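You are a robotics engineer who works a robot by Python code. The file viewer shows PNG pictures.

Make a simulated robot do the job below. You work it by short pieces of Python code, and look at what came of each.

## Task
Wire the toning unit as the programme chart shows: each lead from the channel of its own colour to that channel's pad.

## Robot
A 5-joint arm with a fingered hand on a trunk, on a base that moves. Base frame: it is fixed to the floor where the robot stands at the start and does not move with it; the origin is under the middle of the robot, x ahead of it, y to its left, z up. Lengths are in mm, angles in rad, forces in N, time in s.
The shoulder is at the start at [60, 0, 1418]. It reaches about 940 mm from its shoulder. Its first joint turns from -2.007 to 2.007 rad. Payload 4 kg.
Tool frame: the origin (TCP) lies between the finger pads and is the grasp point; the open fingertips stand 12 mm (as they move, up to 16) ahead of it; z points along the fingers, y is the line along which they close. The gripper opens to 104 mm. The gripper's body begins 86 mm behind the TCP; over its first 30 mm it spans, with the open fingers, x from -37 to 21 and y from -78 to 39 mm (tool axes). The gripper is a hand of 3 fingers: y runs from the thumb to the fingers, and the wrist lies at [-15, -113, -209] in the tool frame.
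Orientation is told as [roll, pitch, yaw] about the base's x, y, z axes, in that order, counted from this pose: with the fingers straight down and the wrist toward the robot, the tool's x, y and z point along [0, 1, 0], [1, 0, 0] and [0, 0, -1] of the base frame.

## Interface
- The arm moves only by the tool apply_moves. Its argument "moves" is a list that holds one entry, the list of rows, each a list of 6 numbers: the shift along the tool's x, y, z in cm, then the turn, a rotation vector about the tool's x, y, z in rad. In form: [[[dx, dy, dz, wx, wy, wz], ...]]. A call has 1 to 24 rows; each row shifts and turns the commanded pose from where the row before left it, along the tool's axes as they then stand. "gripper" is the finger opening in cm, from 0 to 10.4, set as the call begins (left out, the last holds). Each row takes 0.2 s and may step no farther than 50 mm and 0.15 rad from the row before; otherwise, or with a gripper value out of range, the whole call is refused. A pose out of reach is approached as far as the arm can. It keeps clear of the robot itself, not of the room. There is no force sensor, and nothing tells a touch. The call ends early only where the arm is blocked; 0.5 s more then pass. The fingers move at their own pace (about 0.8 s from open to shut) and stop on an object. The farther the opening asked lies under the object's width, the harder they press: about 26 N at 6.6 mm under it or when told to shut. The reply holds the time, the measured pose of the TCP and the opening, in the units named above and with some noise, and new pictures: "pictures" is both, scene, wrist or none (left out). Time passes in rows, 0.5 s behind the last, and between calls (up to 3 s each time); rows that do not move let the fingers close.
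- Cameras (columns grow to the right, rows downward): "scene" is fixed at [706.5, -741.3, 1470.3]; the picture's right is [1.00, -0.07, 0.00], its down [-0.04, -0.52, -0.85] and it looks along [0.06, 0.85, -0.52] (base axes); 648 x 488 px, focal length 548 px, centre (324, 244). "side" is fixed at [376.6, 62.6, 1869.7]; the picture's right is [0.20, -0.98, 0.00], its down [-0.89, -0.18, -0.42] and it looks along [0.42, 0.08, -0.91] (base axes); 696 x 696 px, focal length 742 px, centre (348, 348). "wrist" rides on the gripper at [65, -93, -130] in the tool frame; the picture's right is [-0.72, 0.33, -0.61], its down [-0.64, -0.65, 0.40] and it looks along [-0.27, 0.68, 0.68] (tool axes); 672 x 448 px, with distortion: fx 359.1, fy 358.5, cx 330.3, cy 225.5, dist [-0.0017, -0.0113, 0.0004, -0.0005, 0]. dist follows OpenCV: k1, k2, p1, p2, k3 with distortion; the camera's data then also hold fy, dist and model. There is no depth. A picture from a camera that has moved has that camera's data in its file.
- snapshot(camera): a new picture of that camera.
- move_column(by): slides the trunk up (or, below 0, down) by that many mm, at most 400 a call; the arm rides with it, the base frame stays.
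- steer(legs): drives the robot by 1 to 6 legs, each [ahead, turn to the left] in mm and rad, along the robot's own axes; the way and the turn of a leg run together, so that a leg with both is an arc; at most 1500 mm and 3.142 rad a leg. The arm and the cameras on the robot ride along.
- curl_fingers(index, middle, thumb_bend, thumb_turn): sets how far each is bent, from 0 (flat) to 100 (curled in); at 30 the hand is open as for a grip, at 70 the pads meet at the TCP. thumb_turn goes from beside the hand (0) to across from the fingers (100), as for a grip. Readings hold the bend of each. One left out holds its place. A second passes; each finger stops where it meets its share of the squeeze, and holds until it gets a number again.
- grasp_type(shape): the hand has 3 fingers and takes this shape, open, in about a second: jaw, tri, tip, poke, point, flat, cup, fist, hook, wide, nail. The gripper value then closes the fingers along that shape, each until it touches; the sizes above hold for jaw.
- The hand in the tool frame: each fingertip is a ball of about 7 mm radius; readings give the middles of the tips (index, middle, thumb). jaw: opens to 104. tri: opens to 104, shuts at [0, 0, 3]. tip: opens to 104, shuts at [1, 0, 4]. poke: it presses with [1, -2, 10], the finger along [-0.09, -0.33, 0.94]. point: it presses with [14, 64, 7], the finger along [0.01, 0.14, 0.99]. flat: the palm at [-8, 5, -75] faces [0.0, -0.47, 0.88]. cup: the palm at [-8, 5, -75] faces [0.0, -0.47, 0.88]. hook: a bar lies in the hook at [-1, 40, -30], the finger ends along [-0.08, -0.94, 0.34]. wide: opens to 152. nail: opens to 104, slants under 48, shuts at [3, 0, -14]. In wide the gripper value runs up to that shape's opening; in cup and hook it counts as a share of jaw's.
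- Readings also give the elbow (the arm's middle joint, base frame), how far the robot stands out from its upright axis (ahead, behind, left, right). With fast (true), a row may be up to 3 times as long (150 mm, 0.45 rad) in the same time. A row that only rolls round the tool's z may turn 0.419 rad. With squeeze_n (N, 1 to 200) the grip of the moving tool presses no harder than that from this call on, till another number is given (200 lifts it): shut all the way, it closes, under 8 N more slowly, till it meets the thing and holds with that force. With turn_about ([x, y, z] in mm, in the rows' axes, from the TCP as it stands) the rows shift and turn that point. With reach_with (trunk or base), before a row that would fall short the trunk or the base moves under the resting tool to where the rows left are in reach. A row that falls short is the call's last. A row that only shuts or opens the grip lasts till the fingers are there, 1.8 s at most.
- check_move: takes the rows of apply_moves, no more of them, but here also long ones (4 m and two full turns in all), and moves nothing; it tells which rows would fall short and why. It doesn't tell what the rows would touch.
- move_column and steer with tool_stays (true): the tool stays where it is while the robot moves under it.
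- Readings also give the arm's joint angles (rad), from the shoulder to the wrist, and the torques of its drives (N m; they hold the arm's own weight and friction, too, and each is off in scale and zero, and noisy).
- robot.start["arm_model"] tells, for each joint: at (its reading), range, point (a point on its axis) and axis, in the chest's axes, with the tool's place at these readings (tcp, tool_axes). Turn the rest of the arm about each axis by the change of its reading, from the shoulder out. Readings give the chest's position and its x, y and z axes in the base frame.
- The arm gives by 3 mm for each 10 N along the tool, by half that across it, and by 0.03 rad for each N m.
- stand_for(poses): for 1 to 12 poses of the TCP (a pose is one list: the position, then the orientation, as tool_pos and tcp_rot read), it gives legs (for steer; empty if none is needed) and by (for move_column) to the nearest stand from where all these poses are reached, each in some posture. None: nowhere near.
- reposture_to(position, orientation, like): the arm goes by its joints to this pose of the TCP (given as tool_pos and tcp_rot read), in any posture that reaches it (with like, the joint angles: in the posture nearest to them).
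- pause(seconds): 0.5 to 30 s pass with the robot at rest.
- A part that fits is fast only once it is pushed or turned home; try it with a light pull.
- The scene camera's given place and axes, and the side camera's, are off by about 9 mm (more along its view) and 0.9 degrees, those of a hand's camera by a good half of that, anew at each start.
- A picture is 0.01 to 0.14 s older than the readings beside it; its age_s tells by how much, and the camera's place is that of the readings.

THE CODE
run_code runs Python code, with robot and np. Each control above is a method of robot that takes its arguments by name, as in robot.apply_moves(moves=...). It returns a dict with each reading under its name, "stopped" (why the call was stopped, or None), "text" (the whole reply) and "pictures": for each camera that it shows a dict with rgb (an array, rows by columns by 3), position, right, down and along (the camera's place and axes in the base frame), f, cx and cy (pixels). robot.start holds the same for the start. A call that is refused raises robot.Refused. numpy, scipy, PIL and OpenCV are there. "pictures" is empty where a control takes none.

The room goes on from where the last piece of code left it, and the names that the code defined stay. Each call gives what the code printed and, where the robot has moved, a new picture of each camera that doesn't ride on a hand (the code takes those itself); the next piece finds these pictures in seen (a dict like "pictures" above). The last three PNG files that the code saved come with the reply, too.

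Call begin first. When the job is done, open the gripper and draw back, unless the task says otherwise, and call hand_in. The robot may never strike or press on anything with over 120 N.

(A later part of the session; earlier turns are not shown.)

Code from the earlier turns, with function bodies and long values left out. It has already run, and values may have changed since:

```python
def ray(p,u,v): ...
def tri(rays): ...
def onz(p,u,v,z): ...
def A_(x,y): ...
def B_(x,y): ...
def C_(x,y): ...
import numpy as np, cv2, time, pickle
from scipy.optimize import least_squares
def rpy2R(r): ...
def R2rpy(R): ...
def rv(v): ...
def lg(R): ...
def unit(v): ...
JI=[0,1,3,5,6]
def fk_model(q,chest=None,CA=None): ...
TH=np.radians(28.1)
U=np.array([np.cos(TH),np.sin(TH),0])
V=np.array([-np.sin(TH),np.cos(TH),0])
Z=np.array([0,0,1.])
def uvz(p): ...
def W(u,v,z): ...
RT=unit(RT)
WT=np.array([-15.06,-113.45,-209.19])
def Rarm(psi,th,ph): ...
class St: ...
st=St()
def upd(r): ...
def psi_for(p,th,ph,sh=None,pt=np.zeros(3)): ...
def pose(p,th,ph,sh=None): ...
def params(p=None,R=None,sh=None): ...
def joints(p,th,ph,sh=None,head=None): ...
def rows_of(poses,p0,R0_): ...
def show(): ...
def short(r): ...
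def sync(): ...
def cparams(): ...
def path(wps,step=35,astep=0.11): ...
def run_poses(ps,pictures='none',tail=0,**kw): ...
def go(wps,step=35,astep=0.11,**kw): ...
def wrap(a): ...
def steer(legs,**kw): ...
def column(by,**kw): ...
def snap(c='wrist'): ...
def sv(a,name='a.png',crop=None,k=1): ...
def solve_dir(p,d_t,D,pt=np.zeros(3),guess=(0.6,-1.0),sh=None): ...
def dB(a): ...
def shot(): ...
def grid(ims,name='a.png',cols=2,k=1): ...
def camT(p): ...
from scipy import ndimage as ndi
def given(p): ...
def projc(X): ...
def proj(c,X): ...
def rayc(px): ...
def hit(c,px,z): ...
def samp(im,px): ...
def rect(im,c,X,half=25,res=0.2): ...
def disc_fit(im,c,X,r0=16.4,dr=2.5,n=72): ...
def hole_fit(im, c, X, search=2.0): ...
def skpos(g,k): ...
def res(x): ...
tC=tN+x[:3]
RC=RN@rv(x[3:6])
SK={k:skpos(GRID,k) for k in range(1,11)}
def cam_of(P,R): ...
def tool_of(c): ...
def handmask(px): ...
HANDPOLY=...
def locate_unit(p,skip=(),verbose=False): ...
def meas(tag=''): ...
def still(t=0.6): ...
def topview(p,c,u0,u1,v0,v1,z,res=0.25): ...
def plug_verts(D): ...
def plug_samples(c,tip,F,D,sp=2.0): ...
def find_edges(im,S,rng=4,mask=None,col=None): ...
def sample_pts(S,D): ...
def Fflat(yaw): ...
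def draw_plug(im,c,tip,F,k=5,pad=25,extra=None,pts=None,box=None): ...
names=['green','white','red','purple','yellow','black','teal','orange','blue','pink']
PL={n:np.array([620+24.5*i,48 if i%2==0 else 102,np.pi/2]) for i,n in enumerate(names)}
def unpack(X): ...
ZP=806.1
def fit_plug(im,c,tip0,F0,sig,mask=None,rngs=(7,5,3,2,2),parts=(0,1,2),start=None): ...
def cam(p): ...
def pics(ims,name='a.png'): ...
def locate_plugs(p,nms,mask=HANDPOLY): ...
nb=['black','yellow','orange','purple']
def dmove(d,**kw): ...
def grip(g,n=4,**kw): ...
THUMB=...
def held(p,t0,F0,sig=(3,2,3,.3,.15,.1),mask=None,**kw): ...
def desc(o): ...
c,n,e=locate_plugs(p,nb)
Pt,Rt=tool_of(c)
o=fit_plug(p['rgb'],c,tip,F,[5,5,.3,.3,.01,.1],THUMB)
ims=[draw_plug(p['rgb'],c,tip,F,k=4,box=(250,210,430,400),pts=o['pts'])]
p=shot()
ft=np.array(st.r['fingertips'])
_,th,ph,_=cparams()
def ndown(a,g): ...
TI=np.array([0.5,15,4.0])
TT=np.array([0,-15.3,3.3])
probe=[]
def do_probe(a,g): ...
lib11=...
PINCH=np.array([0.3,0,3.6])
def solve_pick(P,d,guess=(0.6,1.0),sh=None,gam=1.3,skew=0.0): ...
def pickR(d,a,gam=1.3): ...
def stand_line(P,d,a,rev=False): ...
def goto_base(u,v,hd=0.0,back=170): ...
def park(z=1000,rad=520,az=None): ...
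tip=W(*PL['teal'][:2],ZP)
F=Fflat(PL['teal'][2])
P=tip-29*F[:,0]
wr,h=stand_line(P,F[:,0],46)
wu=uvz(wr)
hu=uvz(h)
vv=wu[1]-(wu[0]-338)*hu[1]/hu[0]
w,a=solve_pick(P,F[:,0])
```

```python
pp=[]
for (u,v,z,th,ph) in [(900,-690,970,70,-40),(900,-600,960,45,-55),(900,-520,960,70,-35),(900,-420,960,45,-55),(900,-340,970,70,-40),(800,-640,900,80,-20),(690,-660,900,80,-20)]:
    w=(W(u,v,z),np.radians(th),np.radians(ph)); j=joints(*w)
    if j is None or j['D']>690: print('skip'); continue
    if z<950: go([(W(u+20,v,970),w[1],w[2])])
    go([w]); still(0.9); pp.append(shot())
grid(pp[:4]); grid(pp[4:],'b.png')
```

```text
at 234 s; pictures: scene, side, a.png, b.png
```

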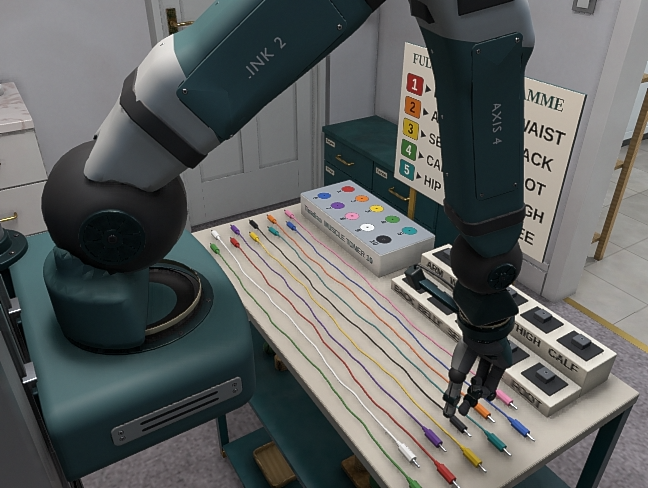

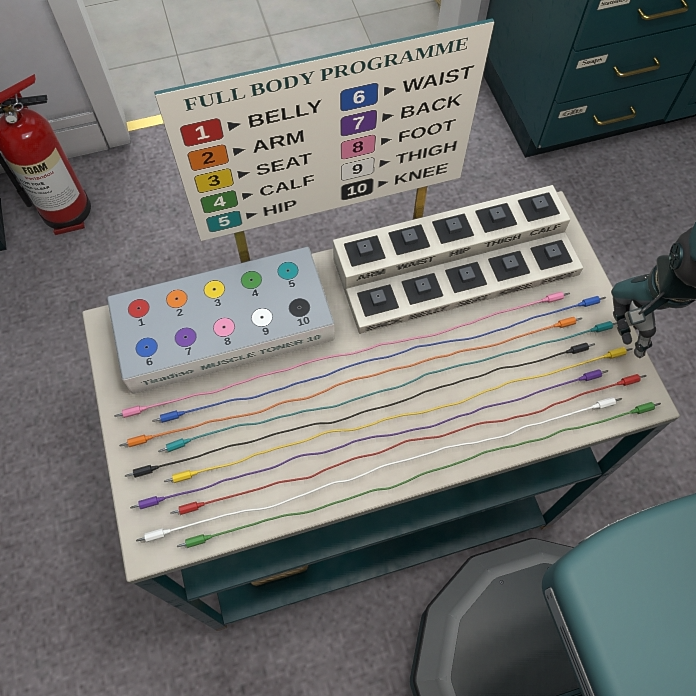

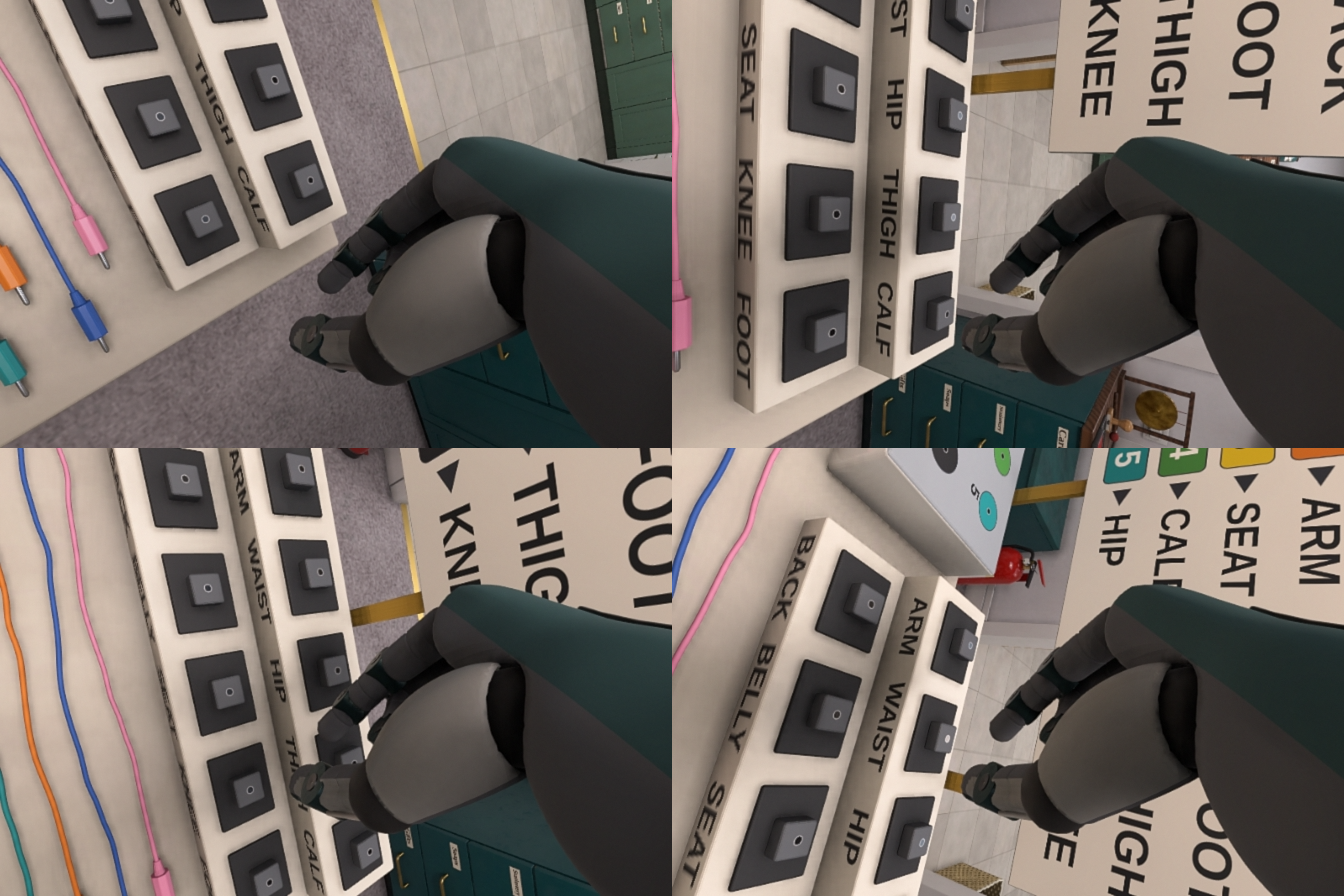

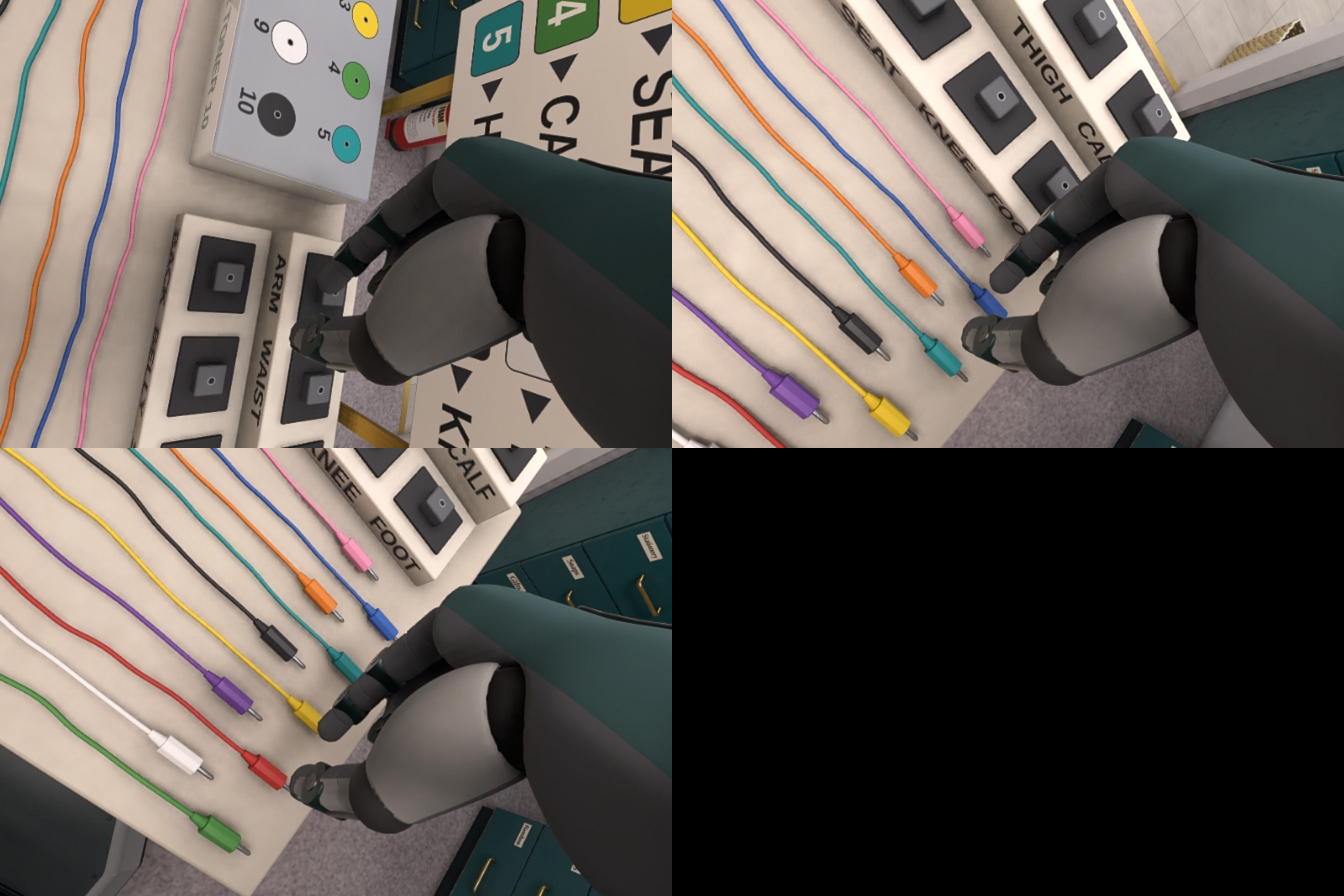

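```python
lib12 = r'''
UP=['ARM','WAIST','HIP','THIGH','CALF'];LO=['BACK','BELLY','SEAT','KNEE','FOOT']
def ring_fit(im,c,X,search=2.0,half=None):
    ang=np.linspace(0,2*np.pi,32,endpoint=False); dirs=np.cos(ang)[:,None]*U+np.sin(ang)[:,None]*V
    G=im.astype(float).mean(-1); best=X.copy()
    for h,stp in ((search,0.4),(0.4,0.08)):
        g=np.arange(-h,h+1e-6,stp); a,b=np.meshgrid(g,g,indexing='ij'); Y=best+a[...,None]*U+b[...,None]*V
        def f(r):
            px=proj(c,(Y[:,:,None,:]+dirs*r).reshape(-1,3)); return ndi.map_coordinates(G,[px[:,1],px[:,0]],order=3 if stp<.1 else 1,mode='nearest').reshape(len(g),len(g),-1)
        S=(f(2.8)-0.5*f(4.0)-0.5*f(1.6)).mean(-1); i,j=np.unravel_index(S.argmax(),S.shape); best=Y[i,j]
    return best,S.max()
'''
exec(lib12); open('lib12.py','w').write(lib12)
manp={0:{'KNEE':(160,117),'FOOT':(206,219),'THIGH':(274,79),'CALF':(310,180)},
1:{'SEAT':(169,89),'KNEE':(164,214),'FOOT':(160,332),'HIP':(288,115),'THIGH':(285,217),'CALF':(279,314)},
2:{'BACK':(185,31),'BELLY':(208,139),'SEAT':(229,244),'KNEE':(250,342),'FOOT':(269,434),'ARM':(302,20),'WAIST':(321,124),'HIP':(338,222),'CALF':(370,404)},
3:{'BACK':(199,156),'BELLY':(164,267),'SEAT':(126,392),'ARM':(299,197),'WAIST':(276,290),'HIP':(250,394)},
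4:{'BACK':(230,277),'BELLY':(211,381),'WAIST':(320,390)},5:{'KNEE':(329,96),'THIGH':(430,15),'FOOT':(393,185)},6:{'FOOT':(442,55)}}
PD={}
for k in UP+LO:
    rs=[(cam(pp[i])[0],cam(pp[i])[1]@rayc(m[k])[0]) for i,m in manp.items() if k in m]
    x_,e=tri(rs); PD[k]=x_; print(k,uvz(x_),np.round(e,1))
c,n,e=locate_unit(pp[4]); print(n,e,uvz(tool_of(c)[0]-pp[4]['tp']))
grid([rect(pp[i]['rgb'],cam(pp[i]),hit(cam(pp[i]),manp[i][k],PD[k][2]-dz)[0] if dz==0 else PD[k]-[0,0,dz],40,0.2) for i,k,dz in [(2,'SEAT',0),(0,'KNEE',0),(1,'KNEE',0),(2,'SEAT',14),(0,'KNEE',14),(1,'KNEE',14)]],cols=3)
```

```text
ARM [ 978.61 -343.44  878.2 ] [0.7 0.7]
WAIST [ 978.95 -418.93  876.88] [0.8 1.  1.2]
HIP [ 978.01 -494.87  877.34] [0.6 0.4 0.5]
THIGH [ 975.7  -570.55  880.45] [0.3 0.8 1.1]
CALF [ 975.57 -645.47  880.64] [0.3 0.9 1.1]
BACK [ 905.01 -342.15  840.18] [0.8 1.  0.7]
BELLY [ 904.11 -418.53  841.25] [0.3 0.4 0.6]
SEAT [ 903.21 -494.76  841.7 ] [0.5 0.4 0.7]
KNEE [ 903.15 -570.55  841.44] [0.7 0.7 0.5 0.4]
FOOT [ 903.28 -646.86  840.68] [1.1 0.6 0.5 0.2 0.3]
5 0.040774663751278695 [ 0.66 -0.42  0.82]
at 234 s; pictures: a.png
```

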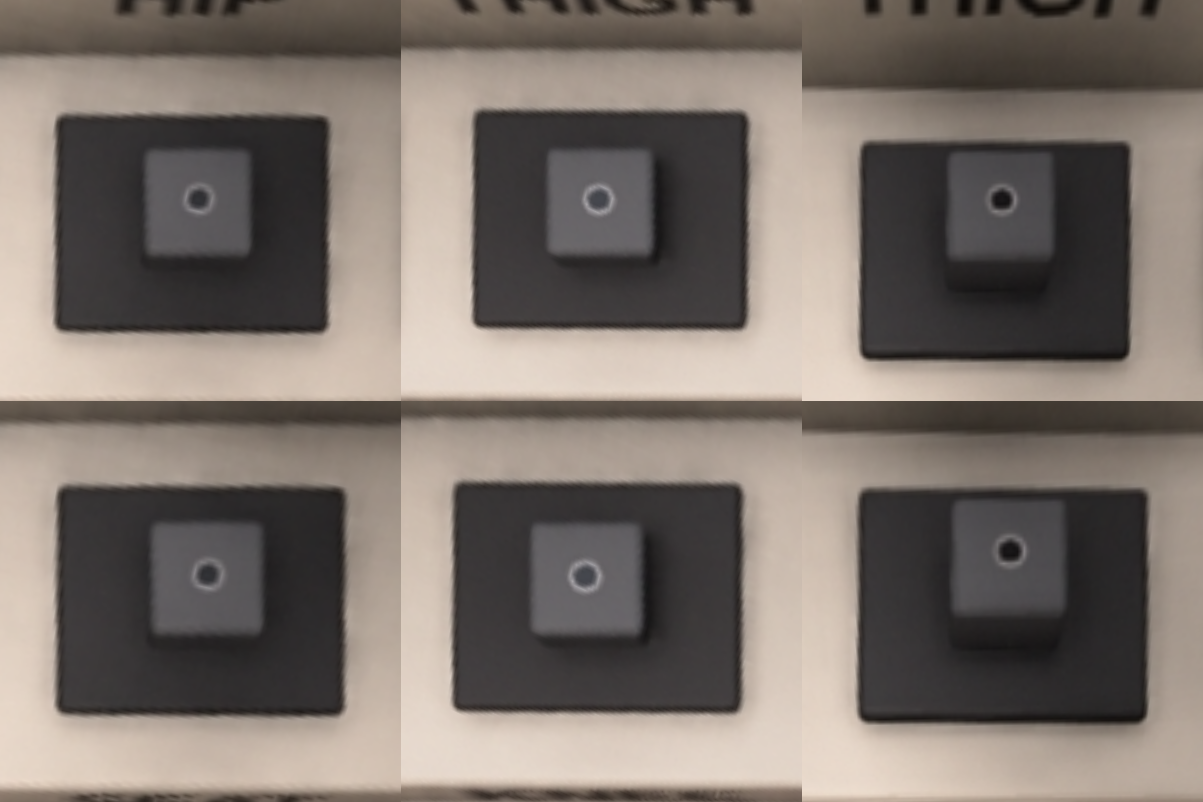

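```python
lib13 = r'''
def padpos(g,k):
    ua=rv([0,0,g[3]])@U; va=rv([0,0,g[3]])@V; up=k in UP; i=(UP+LO).index(k)%5
    return W(*g[:3])+(ua*g[4]+Z*g[6])*up-va*g[5]*i
def mat_pts(g,k,sides,ts,low):
    ua=rv([0,0,g[3]])@U; va=rv([0,0,g[3]])@V; X=padpos(g,k)
    su=np.where(sides<2,(1-2*(sides%2))*g[7],ts*g[7]); sv_=np.where(sides<2,ts*g[8],(1-2*(sides%2))*g[8])
    return X+su[:,None]*ua+sv_[:,None]*va-(g[9]+g[10]*low)[:,None]*Z
def mat_edges(im,c,g,k,rng,mask):
    X=padpos(g,k)
    if ((X-c[0])@c[1])[2]<50: return None
    ts=np.tile(np.linspace(-.85,.85,14),4); sides=np.repeat(np.arange(4),14); nrm=np.array([U,-U,V,-V])[sides]
    P=mat_pts(g,k,sides,ts,ts*0); low=(((c[0]-P)*nrm).sum(1)>0)*1.0; P=mat_pts(g,k,sides,ts,low)
    q=proj(c,P); t=proj(c,mat_pts(g,k,sides,ts+.01,low))-q; n=np.c_[t[:,1],-t[:,0]]; n/=np.linalg.norm(n,axis=1)[:,None]
    n*=np.sign(((proj(c,P+nrm)-q)*n).sum(1))[:,None]
    S=np.c_[np.zeros((len(q),4)),q,n]; e,ok,s=find_edges(im,S,rng,mask)
    ok&=(samp(im,e+2.5*n).mean(1)>samp(im,e-2.5*n).mean(1)+45)&(np.ptp(samp(im,e-2.5*n),axis=1)<25)
    blk=np.array([X+a*11.5*U+b*11.5*V-z*Z for a in(-1,1) for b in(-1,1) for z in(0,14)]); bp=proj(c,blk).astype(np.float32); bh=cv2.convexHull(bp)
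    ok&=np.array([cv2.pointPolygonTest(bh,(float(a),float(b)),True)<-2 for a,b in q])
    if ok.sum()<4: return None
    return k,sides[ok],ts[ok],low[ok],e[ok],n[ok]
def locate_pads(p,mask=None,skip=(),c0=None):
    mask=HANDPOLY if mask is None else mask
    P0,R0_=(p['tp'],p['tR']) if c0 is None else tool_of(c0); d=np.zeros(6); cf=lambda d: cam_of(P0+d[:3],rv(d[3:])@R0_)
    for rng in (8,4,2,2):
        c=cf(d); E=[e for e in (mat_edges(p['rgb'],c,GP,k,rng,mask) for k in UP+LO if k not in skip) if e is not None]
        if not E: return c,0,9
        X=np.vstack([mat_pts(GP,*e[:4]) for e in E]);e_=np.vstack([e[4] for e in E]);n=np.vstack([e[5] for e in E])
        f=lambda d: np.r_[((proj(cf(d),X)-e_)*n).sum(1)/0.5,d[:3]/1.5,d[3:]/0.0025]
        s=least_squares(f,d,x_scale=[1,1,1,.002,.002,.002],loss='soft_l1'); d=s.x
    return cf(d),len(X),np.median(np.abs(s.fun[:-6]))*.5
'''
exec(lib13); open('lib13.py','w').write(lib13)
GP=np.array([904.6,-342.4,841,-0.0047,74,76,36.5,23,29,13,2.0])
Y=np.r_[GP,np.zeros(6*len(pp))]
def cams(Y): return [cam_of(p['tp']+Y[11+6*i:14+6*i],rv(Y[14+6*i:17+6*i])@p['tR']) for i,p in enumerate(pp)]
rob=[]
for i,m in manp.items():
    for k,px in m.items():
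        c=cam(pp[i]); Xr,sc=ring_fit(pp[i]['rgb'],c,hit(c,px,PD[k][2])[0],1.2)
        if sc>12: rob.append((i,k,proj(c,Xr)[0]))
c4=locate_unit(pp[4])[0]
for rng in (6,3,2,2):
    cs=cams(Y); E=[(i,e) for i,p in enumerate(pp) for e in (mat_edges(p['rgb'],cs[i],Y[:11],k,rng,HANDPOLY) for k in UP+LO) if e is not None]
    def f(Y):
        cs=cams(Y);g=Y[:11]
        return np.concatenate([(proj(cs[i],padpos(g,k))[0]-px)/0.15 for i,k,px in rob]+[((proj(cs[i],mat_pts(g,*e[:4]))-e[4])*e[5]).sum(1)/0.5 for i,e in E]+[(Y[11:].reshape(-1,6)/[.8,.8,.8,.002,.002,.002]).ravel()]+[(proj(cs[4],SK[k])[0]-proj(c4,SK[k])[0])/.15 for k in (3,4,5,9,10)])
    so=least_squares(f,Y,x_scale='jac',loss='soft_l1',max_nfev=10); Y=so.x
    print(Y[:11],np.degrees(Y[3]),len(rob),so.fun[:2*len(rob)].std()*.15,np.median(np.abs(so.fun[2*len(rob):]))*.5)
GP=Y[:11].copy(); PD={k:padpos(GP,k) for k in UP+LO}; cs=cams(Y)
print(Y[11:].reshape(-1,6)*[1,1,1,1000,1000,1000])
PR={}
for i,n in enumerate(names):
    t0=W(616.5+24.5*i,-700 if i%2==0 else -646,ZP); out=[]
    for j in (5,6):
        q=proj(cs[j],t0+27*V)[0]
        if 10<q[0]<660 and 10<q[1]<440 and not handmask(q):
            o=fit_plug(pp[j]['rgb'],cs[j],t0,Fflat(-np.pi/2),[8,8,.1,.01,.01,.05],HANDPOLY,rngs=(12,8,5,3,2)); out.append(np.r_[uvz(o['tip'])[:2],np.arctan2(o['F'][:,0]@V,o['F'][:,0]@U),o['med']])
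    print(n,out); 
    if out: PR[n]=min(out,key=lambda x:x[3])[:3]
```

```text
[ 904.78 -342.18  841.77   -0.01   75.13   76.1    34.99   22.76   28.82   13.55    1.79] -0.3456113003904047 30 0.07168153677880769 0.06706269990861527
[ 904.76 -342.19  841.74   -0.01   75.12   76.1    35.     22.76   28.82   13.54    1.79] -0.3470820844485597 30 0.07276072812640814 0.07158399825939124
[ 904.76 -342.19  841.74   -0.01   75.12   76.1    35.     22.76   28.82   13.54    1.79] -0.3471004519739088 30 0.07276240840434411 0.07165376773267779
[ 904.76 -342.19  841.74   -0.01   75.12   76.1    35.     22.76   28.82   13.54    1.79] -0.3471009461674135 30 0.0727623965599666 0.07163913865103241
[[-0.12 -1.08  0.43  0.61  0.36  0.23]
 [ 1.17  0.61  0.07  0.07  2.11 -1.47]
 [-0.14  0.38  1.13  0.9   0.79 -0.66]
 [ 0.33  0.16 -0.37  0.22  1.    1.11]
 [ 0.71 -0.05  0.68  0.32 -0.8   0.61]
 [ 1.01  0.   -0.4  -0.45  2.09 -0.9 ]
 [-0.05  0.28  0.46  0.86  0.11 -1.06]]
green [array([ 614.09, -709.36,   -1.58,    0.13])]
white [array([ 638.79, -655.38,   -1.58,    0.33])]
red [array([ 663.3 , -709.6 ,   -1.58,    0.11])]
purple [array([ 688.3 , -655.28,   -1.58,    0.08]), array([ 688.19, -655.51,   -1.58,    0.14])]
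yellow [array([ 712.5 , -709.51,   -1.57,    0.33]), array([ 713.82, -712.11,   -1.55,    0.31])]
black [array([ 737.47, -655.59,   -1.58,    0.1 ]), array([ 737.95, -652.96,   -1.56,    0.29])]
teal [array([ 761.73, -709.53,   -1.58,    0.08]), array([ 761.64, -709.72,   -1.57,    0.08])]
orange [array([ 786.65, -655.89,   -1.58,    0.13]), array([ 786.77, -656.04,   -1.57,    0.13])]
blue [array([ 810.73, -710.11,   -1.57,    0.14])]
pink [array([ 836.2 , -656.  ,   -1.58,    0.78]), array([ 834.8 , -656.03,   -1.58,    0.76])]
at 234 s; pictures: none, as the robot has not moved
```

```python
lib14 = r'''
THUMB=np.array([[672,175],[520,215],[470,218],[420,245],[380,290],[364,316],[335,314],[322,311],[300,314],[286,330],[290,358],[340,380],[385,398],[530,335],[600,448],[672,448]],np.int32)
THC=np.array([[672,175],[520,215],[470,218],[420,245],[380,290],[364,306],[340,305],[330,301],[318,302],[303,305],[293,316],[290,335],[300,352],[340,372],[385,398],[530,335],[600,448],[672,448]],np.int32)
cT=(tC,RC)
def still(t=0.6): return upd(robot.pause(seconds=t))
def dmove(d,**kw):
    _,th,ph,_=cparams(); return go([(st.cp+d,th,ph)],**kw)
def grip(g,n=4,**kw): return upd(robot.apply_moves(moves=[[[0.]*6]*n],gripper=g,**kw))
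def tq(): return np.array(st.r['joint torques'])[JI]
def held(p,t0,F0,sig=(3,1,3,.2,.15,.06),mask=None,**kw):
    return fit_plug(p['rgb'],cT,t0,F0,sig,THC if mask is None else mask,**kw)
def desc(o):
    d=o['F'][:,0]; s=(o['tip']-PINCH)@d; ctr=o['tip']-s*d; nn=unit([-d[2],0,d[0]])
    return 'tip %s s %.1f h %.1f y %.1f a %.1f dy %.1f n %d med %.2f'%(o['tip'],s,(ctr-PINCH)@nn,ctr[1],np.degrees(np.arctan2(d[2],d[0])),np.degrees(np.arcsin(d[1])),o['n'],o['med'])
def yaw_of(F): return np.arctan2(F[:,0]@V,F[:,0]@U)
BOX=(250,240,390,380)
def approach(tip,F,guess,s=29,open_=1.7,via=45):
    P=(tip-s*F[:,0])*[1,1,0]+[0,0,ZP+3.0]
    w,a=solve_pick(P,F[:,0],guess); R=pose(*w)[1]; y=R[:,1]; print('a %.1f'%a,np.degrees(w[1:]))
    go([(w[0]+[0,0,via]-9*y,w[1],w[2])],gripper=open_,squeeze_n=8); 
    if st.bad: return None
    b=st.p-st.cp; go([(w[0]-b+[0,0,15]-9*y,w[1],w[2])],step=12); still(0.7)
    p=shot(); c=cam(p); o=fit_plug(p['rgb'],c,tip,F,[6,6,.3,.1,.01,.1],THUMB,rngs=(10,7,4,2,2)); print('seen',o['x'],o['n'],round(o['med'],2))
    st.ims=[draw_plug(p['rgb'],c,o['tip'],o['F'],k=4,box=BOX,pts=o['pts'])]
    st.pk=dict(tip=o['tip'],F=Fflat(yaw_of(o['F'])),w=w,s=s,b=p['tp']-st.cp,ok=o['n']>50 and o['med']<0.45)
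    return st.pk['ok']
def touch_down(skew=0.0,gam=1.3,keep=False):
    k=st.pk; tip,F,s,b=k['tip'],k['F'],k['s'],k['b']
    P=(tip-s*F[:,0])*[1,1,0]+[0,0,ZP+3.0]
    w,a=solve_pick(P,F[:,0],k['w'][1:],skew=skew,gam=gam)
    if keep: w=(P-pose(*k['w'])[1]@PINCH,k['w'][1],k['w'][2])
    go([(w[0]-b+[0,0,13],w[1],w[2]),(w[0]-b+[0,0,6],w[1],w[2])],step=8,tail=3)
    p=shot(); c=cam(p); o=fit_plug(p['rgb'],c,tip,F,[4,4,.3,.1,.01,.06],THUMB)
    tip,F=o['tip'],Fflat(yaw_of(o['F'])); P=(tip-s*F[:,0])*[1,1,0]+[0,0,ZP+3.0]; e=P-(p['tp']+p['tR']@PINCH)
    print('a %.1f'%a,'left',uvz(e),o['n'],round(o['med'],2))
    if np.linalg.norm(e[:2])>4 or o['med']>0.5: st.ims.append(draw_plug(p['rgb'],c,o['tip'],o['F'],k=4,box=BOX,pts=o['pts'])); return False
    dmove(e*[1,1,0],tail=1); t0=tq(); dmove([0,0,e[2]+1.5],tail=1); L=[]
    for i in range(8):
        dmove([0,0,-0.9],tail=1); dt=tq()-t0; L.append(round(dt[3],2))
        if abs(dt[3])>0.5: break
    p=shot(); Pt=p['tp'].copy(); Pt[2]=ZP+3.0-(p['tR']@PINCH)[2]; c=cam_of(Pt,p['tR'])
    o=fit_plug(p['rgb'],c,tip,F,[4,4,.1,.05,.01,.06],THUMB)
    st.h=dict(tip=p['tR'].T@(o['tip']-Pt),F=p['tR'].T@o['F'],n=o['n'],med=o['med']); print('touch',L,'z %.1f'%(p['tp']+p['tR']@PINCH)[2],desc(st.h))
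    st.ims.append(draw_plug(p['rgb'],c,o['tip'],o['F'],k=4,box=BOX,pts=o['pts'])); st.pk.update(tip=o['tip'],F=Fflat(yaw_of(o['F'])))
    return True
def refit(p=None,loose=False,ysig=0.4):
    p=shot() if p is None else p; h=st.h; d=h['F'][:,0]; t0=h['tip'].copy(); ctr=t0-((t0-PINCH)@d)*d
    t0[1]-=ctr[1]-Y0
    o=fit_plug(p['rgb'],cT,t0,h['F'],(3,ysig,3,.15,.2 if loose else .1,.05),THC,rngs=(9,6,4,2,2) if loose else (5,3,2,2)); o['img']=p
    return o
Y0=-0.2
def close_lift(sq=4.5):
    grip(0,8,squeeze_n=sq); print('shut',st.r['width'],st.r['fingertips'],tq())
    dmove([0,0,12],step=4,tail=2); o=refit(loose=True); print('lift',st.r['width'],st.r['fingertips'],desc(o)); st.h=o
    st.ims.append(draw_plug(o['img']['rgb'],cT,o['tip'],o['F'],k=4,box=BOX,pts=o['pts']))
    ft=st.r['fingertips']; return ft[0][1]-ft[2][1]>21 and o['med']<0.5
'''
exec(lib14); open('lib14.py','w').write(lib14)
go([(W(720,-600,950),0.9,0)]); go([(W(740,-100,920),0.6,1.0)])
if approach(tip,F,(0.6,1.0)) and touch_down(): print(close_lift())
pics(st.ims)
```

```text
a 46.9 [33.99 61.72]
seen [ 1.04  0.43 -0.12  0.05  0.01 -0.  ] 81 0.18
a 47.1 left [-0.89  1.46 -8.47] 78 0.09
touch [np.float64(-0.08), np.float64(0.41), np.float64(1.14)] z 809.5 tip [16.55  0.31 26.5 ] s 27.9 h 3.5 y 0.3 a 47.5 dy 0.0 n 95 med 0.14
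shut 8.4 [[1.7, 12.3, 4.3], [-9.4, -2.4, -53.8], [0.5, -11.1, 3.0]] [ -1.17 -16.69  -2.65   0.25  -0.22]
lift 6.6 [[1.7, 12.3, 4.3], [-8.8, -2.5, -54.5], [0.5, -11.1, 3.0]] tip [16.87 -0.66 25.35] s 27.3 h 1.8 y 0.2 a 48.9 dy -1.7 n 85 med 0.20
True
at 250 s; pictures: scene, side, a.png
```

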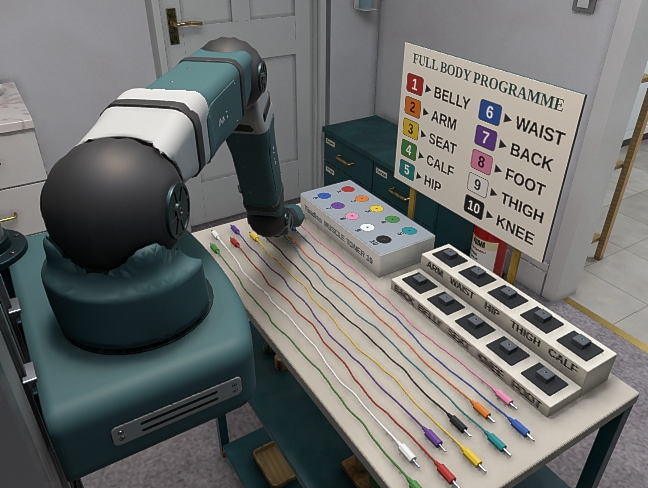

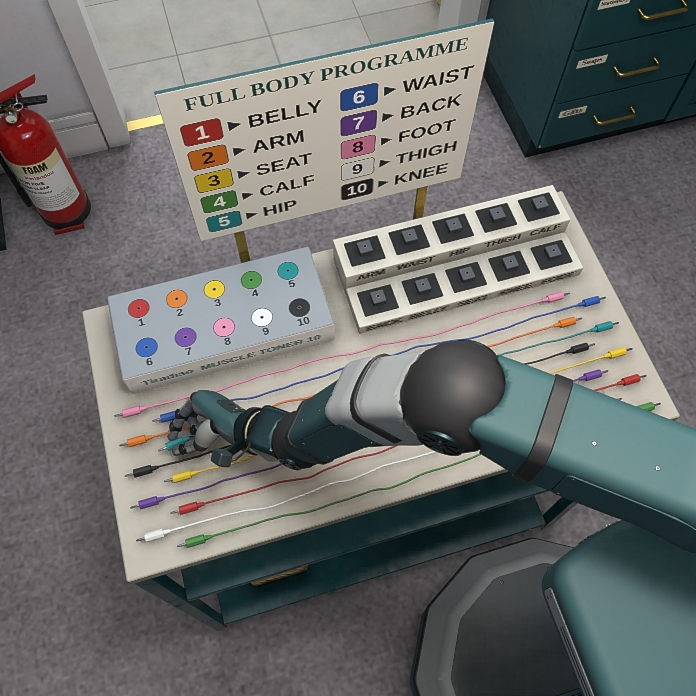

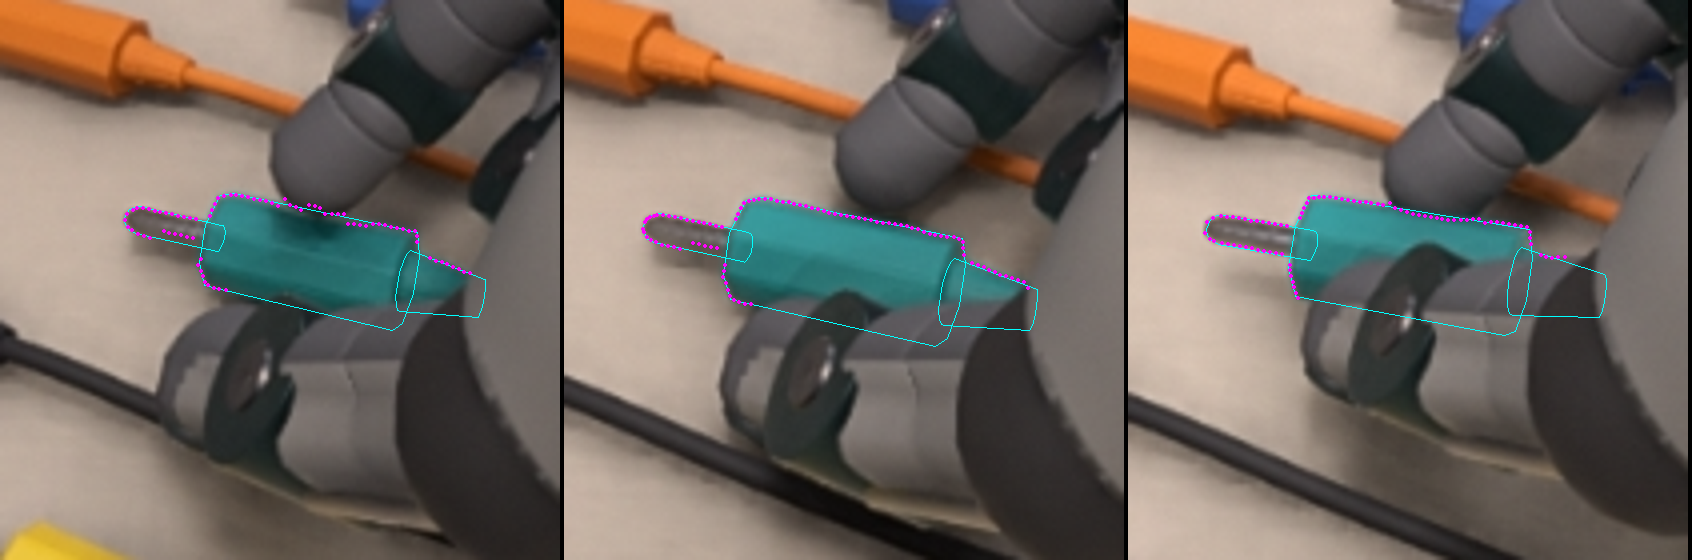

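```python
_,th,ph,_=cparams()
go([(st.cp+W(0,-15,50),th,ph)],step=12)
w=solve_dir(W(860,-150,925),st.h['F'][:,0],-Z,pt=st.h['tip']); print(np.degrees(w[1:]))
go([w],step=15,astep=0.08,tail=3); o=refit(loose=True); print(st.r['fingertips'],desc(o)); st.h=o
pics([o['img']['rgb'],draw_plug(o['img']['rgb'],cT,o['tip'],o['F'],k=4,box=BOX,pts=o['pts'])])
```

```text
[ 35.69 -54.02]
[[1.7, 12.3, 4.3], [-8.8, -2.5, -54.5], [0.5, -11.1, 3.0]] tip [16.63  1.22 28.11] s 29.5 h 1.0 y -0.4 a 54.5 dy 3.2 n 87 med 0.21
at 257 s; pictures: scene, side, a.png
```

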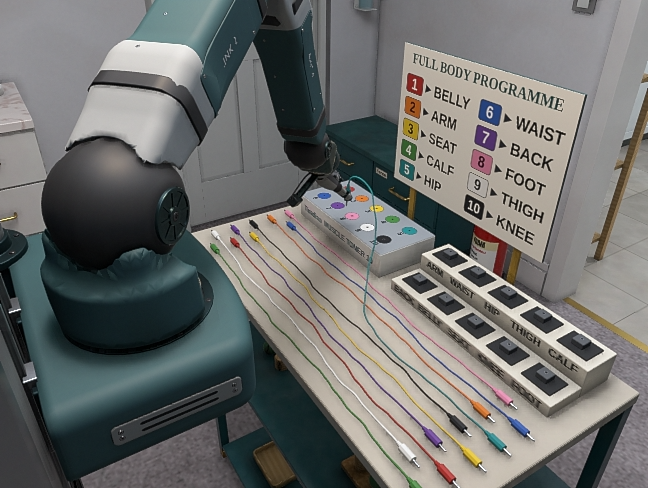

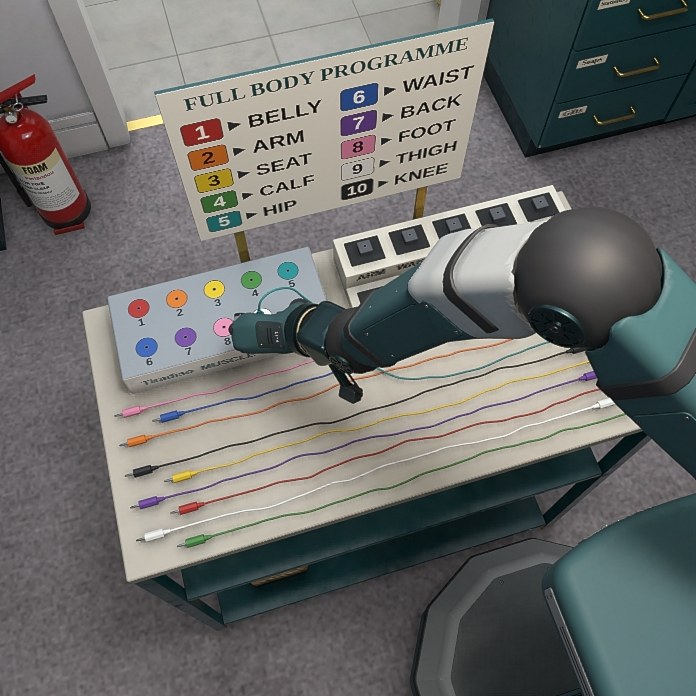

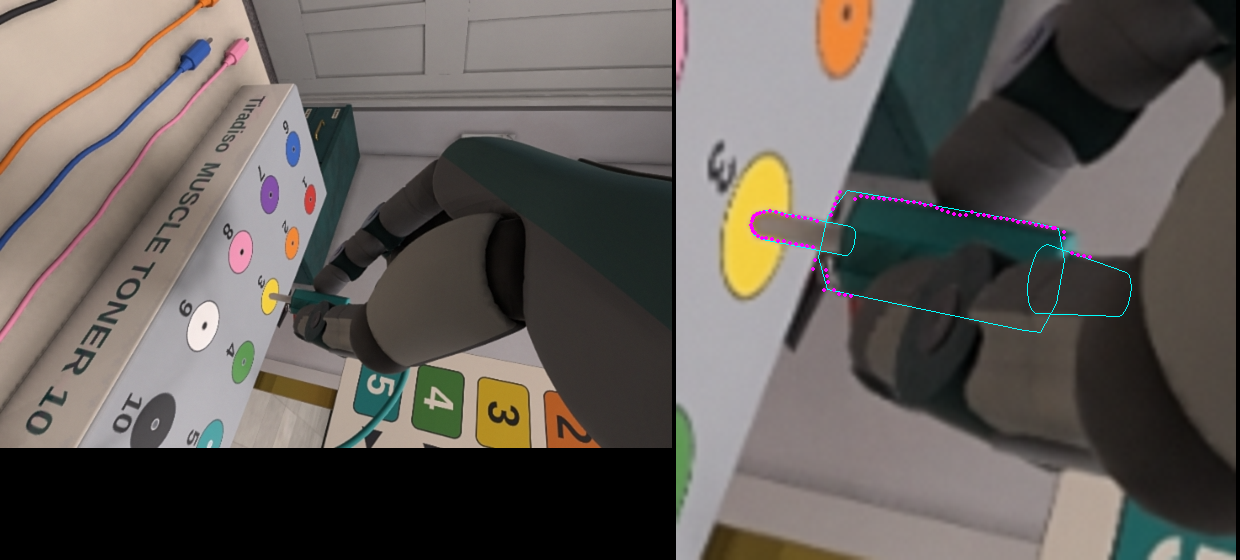

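```python
t_=np.array([16.87,-0.66,25.35]); 
F_=st.h['F']; 
w=solve_dir(W(885,-195,861+18),dB(49),-Z,pt=t_); go([(w[0]+[0,0,25],w[1],w[2]),w],step=12,tail=3)
p=shot()
def Ffrom(d,roll=0):
    d=unit(d); y=unit(np.array([0,-1,0.])-d*(-d[1])); return np.array([d,y,np.cross(d,y)]).T@rv([roll,0,0])
st.h=dict(tip=t_,F=Ffrom(dB(49)))
o=refit(p,loose=True); print(desc(o),o['x'])
pics([draw_plug(p['rgb'],cT,o['tip'],o['F'],k=8,box=(255,265,375,345),pts=o['pts'])]); sv(p,'b.png',(255,265,375,345),8)
```

```text
tip [17.39 -0.35 25.37] s 27.6 h 2.2 y 0.3 a 47.2 dy -1.4 n 82 med 0.16 [ 0.38 -0.51 -0.46  0.13 -0.03  0.03]
at 259 s; pictures: scene, side, a.png, b.png
```

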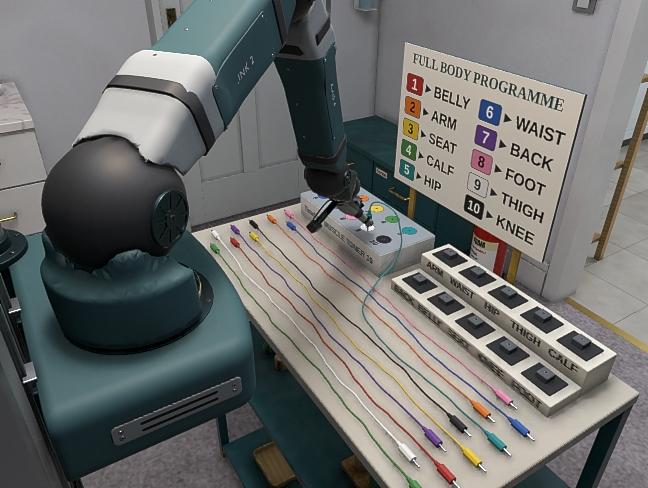

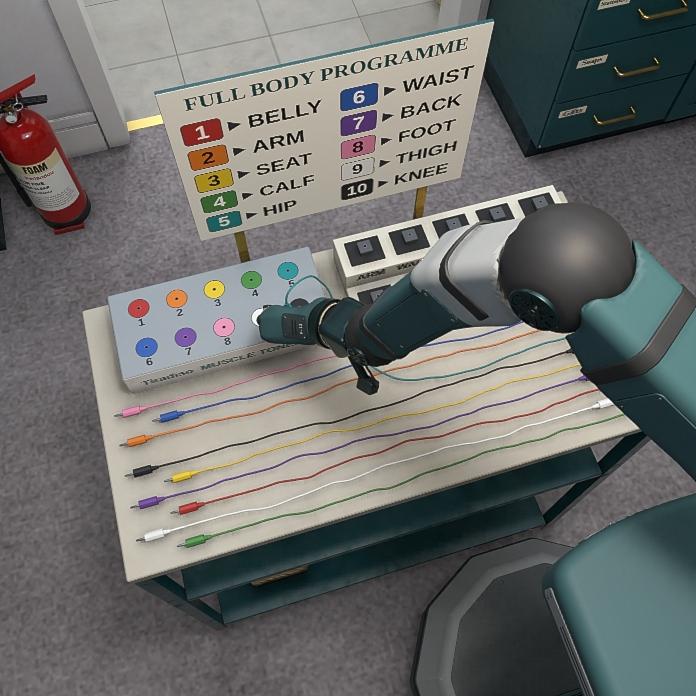

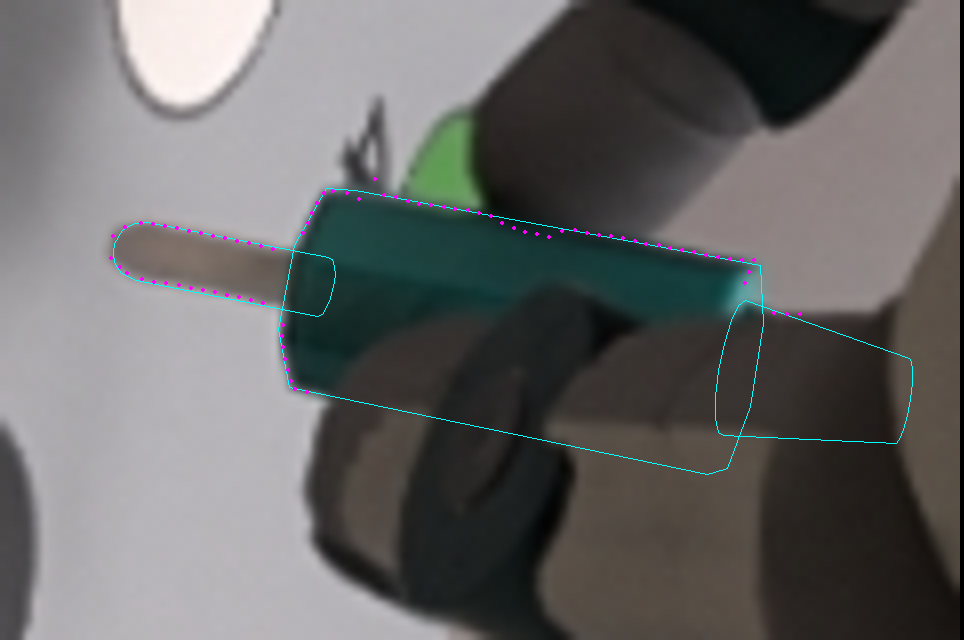

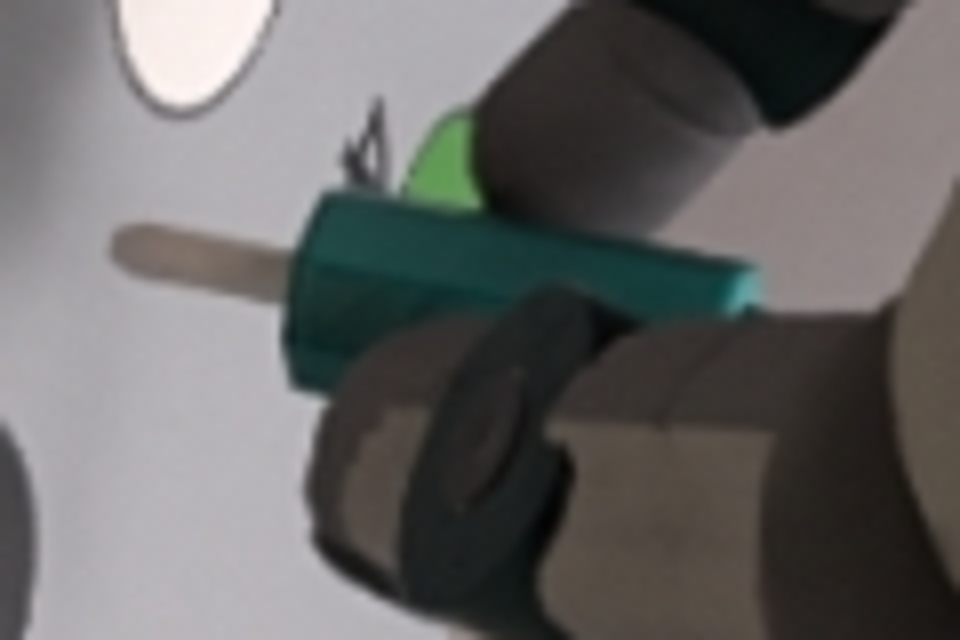

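```python
st.h=o; ZU=860.84
def tipw(p,loc=locate_unit):
    c,n,e=loc(p); Pt,Rt=tool_of(c); return Pt+Rt@st.h['tip'],Rt,c,n
T_,Rt,c,n=tipw(p); print(uvz(T_),n,uvz(Rt@st.h['F'][:,0]))
dmove([0,0,ZU+4-T_[2]],step=5,tail=3); t0=tq()
for i in range(14):
    dmove([0,0,-0.5],tail=1); p=shot(); T_,Rt,c,n=tipw(p); o=refit(p); dt=tq()-t0
    print(uvz(T_)-[0,0,ZU],round((st.cp+st.cR@st.h['tip'])[2]-ZU,1),n,dt,projc((o['tip']-tC)@RC)[0])
    if dt[3]>0.45: break
pics([draw_plug(p['rgb'],cT,st.h['tip'],st.h['F'],k=8,box=(255,265,375,345))])
dmove([0,0,8],tail=1)
```

```text
[ 883.03 -193.09  879.06] 8 [-0.03 -0.01 -1.  ]
[ 884.24 -194.24    4.92] 3.1 7 [ 0.29 -0.01 -0.45 -0.09 -0.01] [268.72 295.18]
[ 884.26 -194.15    4.02] 2.6 7 [ 0.25 -0.28 -0.61 -0.18  0.  ] [268.82 295.22]
[ 884.45 -193.85    3.51] 2.1 7 [ 0.1   0.08 -0.45 -0.11 -0.02] [268.73 295.18]
[ 883.37 -192.99    2.16] 1.6 7 [ 0.92 -0.27 -0.81  0.01 -0.05] [268.76 295.2 ]
[ 883.81 -193.13    1.69] 1.1 7 [ 0.11 -0.16 -0.51 -0.14  0.03] [268.83 295.23]
[ 883.96 -192.98    1.3 ] 0.6 7 [ 0.06 -0.26  0.09 -0.06 -0.02] [268.75 295.2 ]
[ 883.88 -192.9     0.38] 0.1 7 [ 0.36  0.04 -0.56 -0.15 -0.04] [268.96 295.26]
[ 883.74 -192.83    0.17] -0.4 7 [ 0.05 -0.17  0.19 -0.03 -0.01] [268.97 295.26]
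[ 883.15 -192.1    -0.22] -0.9 7 [ 0.67  0.02  0.02  0.18 -0.06] [269.54 297.  ]
[ 883.57 -192.03   -0.47] -1.4 7 [0.33 0.97 0.92 0.26 0.01] [269.8  296.92]
[ 882.76 -192.97   -0.78] -1.9 6 [0.22 1.48 1.44 0.45 0.07] [271.48 296.05]
[ 883.47 -192.61   -0.78] -2.4 6 [0.21 1.96 1.06 0.55 0.01] [270.46 296.11]
at 268 s; pictures: scene, side, a.png
```

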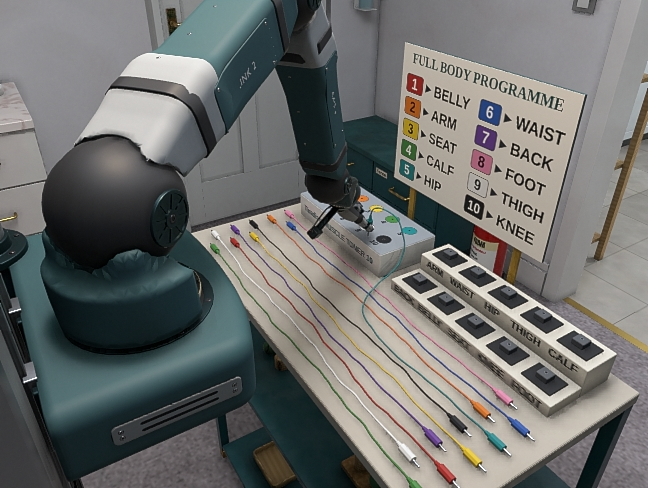

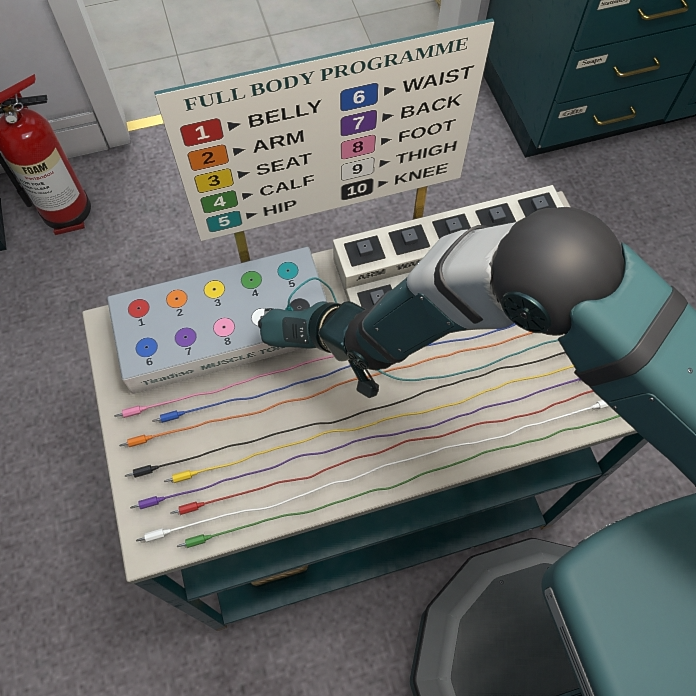

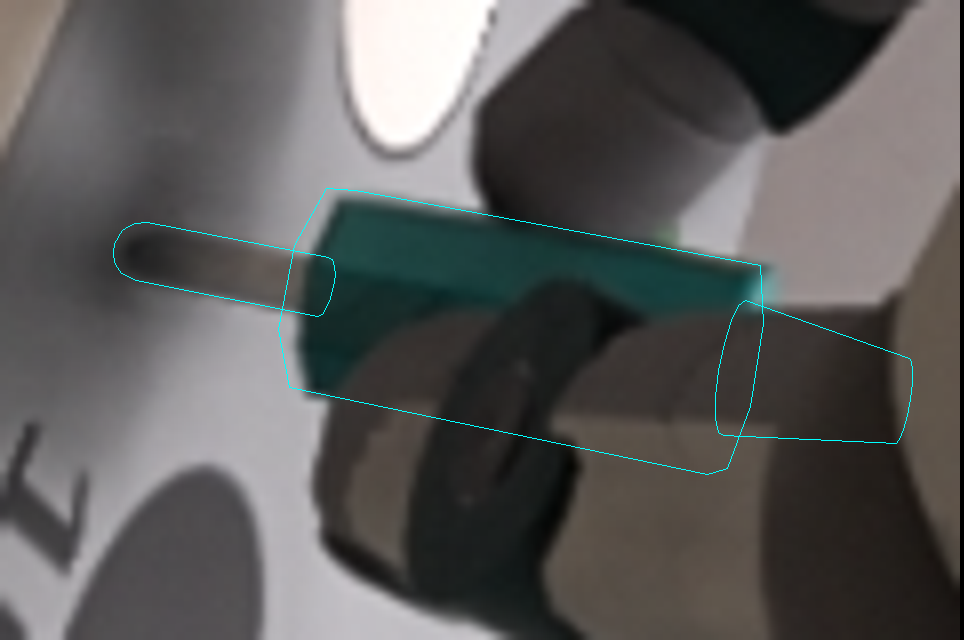

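```python
still(); o=refit(); print(desc(o)); st.h=o
H=SK[5]+W(0.3,0.1,0)
def hover(H,hz,loc,tol=0.45,n=6,reorient=True):
    for i in range(n):
        p=shot(); T_,Rt,c,k=tipw(p,loc); e=H+[0,0,hz]-T_
        print(' err',uvz(e),k)
        if np.linalg.norm(e[:2])<tol and abs(e[2])<1.0: break
        dmove(e*(1 if np.linalg.norm(e)>2 else 0.8),step=6,tail=2)
    return p,c
w=solve_dir(H+[0,0,14],st.h['F'][:,0],-Z,pt=st.h['tip']); b=st.p-st.cp
go([(st.cp+[0,0,12],*cparams()[1:3]),(w[0]-b,w[1],w[2])],step=10,tail=3)
o=refit(); print(desc(o)); p,c=hover(H,3,locate_unit)
o=refit(p); print(desc(o))
pics([p['rgb'],draw_plug(p['rgb'],cT,st.h['tip'],st.h['F'],k=7,box=(235,255,365,345),extra=proj(c,H))])
```

```text
tip [17.63  1.09 25.01] s 27.4 h 2.7 y 0.0 a 45.3 dy 2.2 n 81 med 0.14
tip [17.4   1.38 25.31] s 27.5 h 2.9 y 0.1 a 45.8 dy 2.8 n 82 med 0.15
 err [ -1.79  -1.2  -11.45] 8
 err [0.15 0.02 0.73] 8
tip [17.52  1.34 25.28] s 27.6 h 2.9 y 0.1 a 45.5 dy 2.6 n 82 med 0.14
at 273 s; pictures: scene, side, a.png
```

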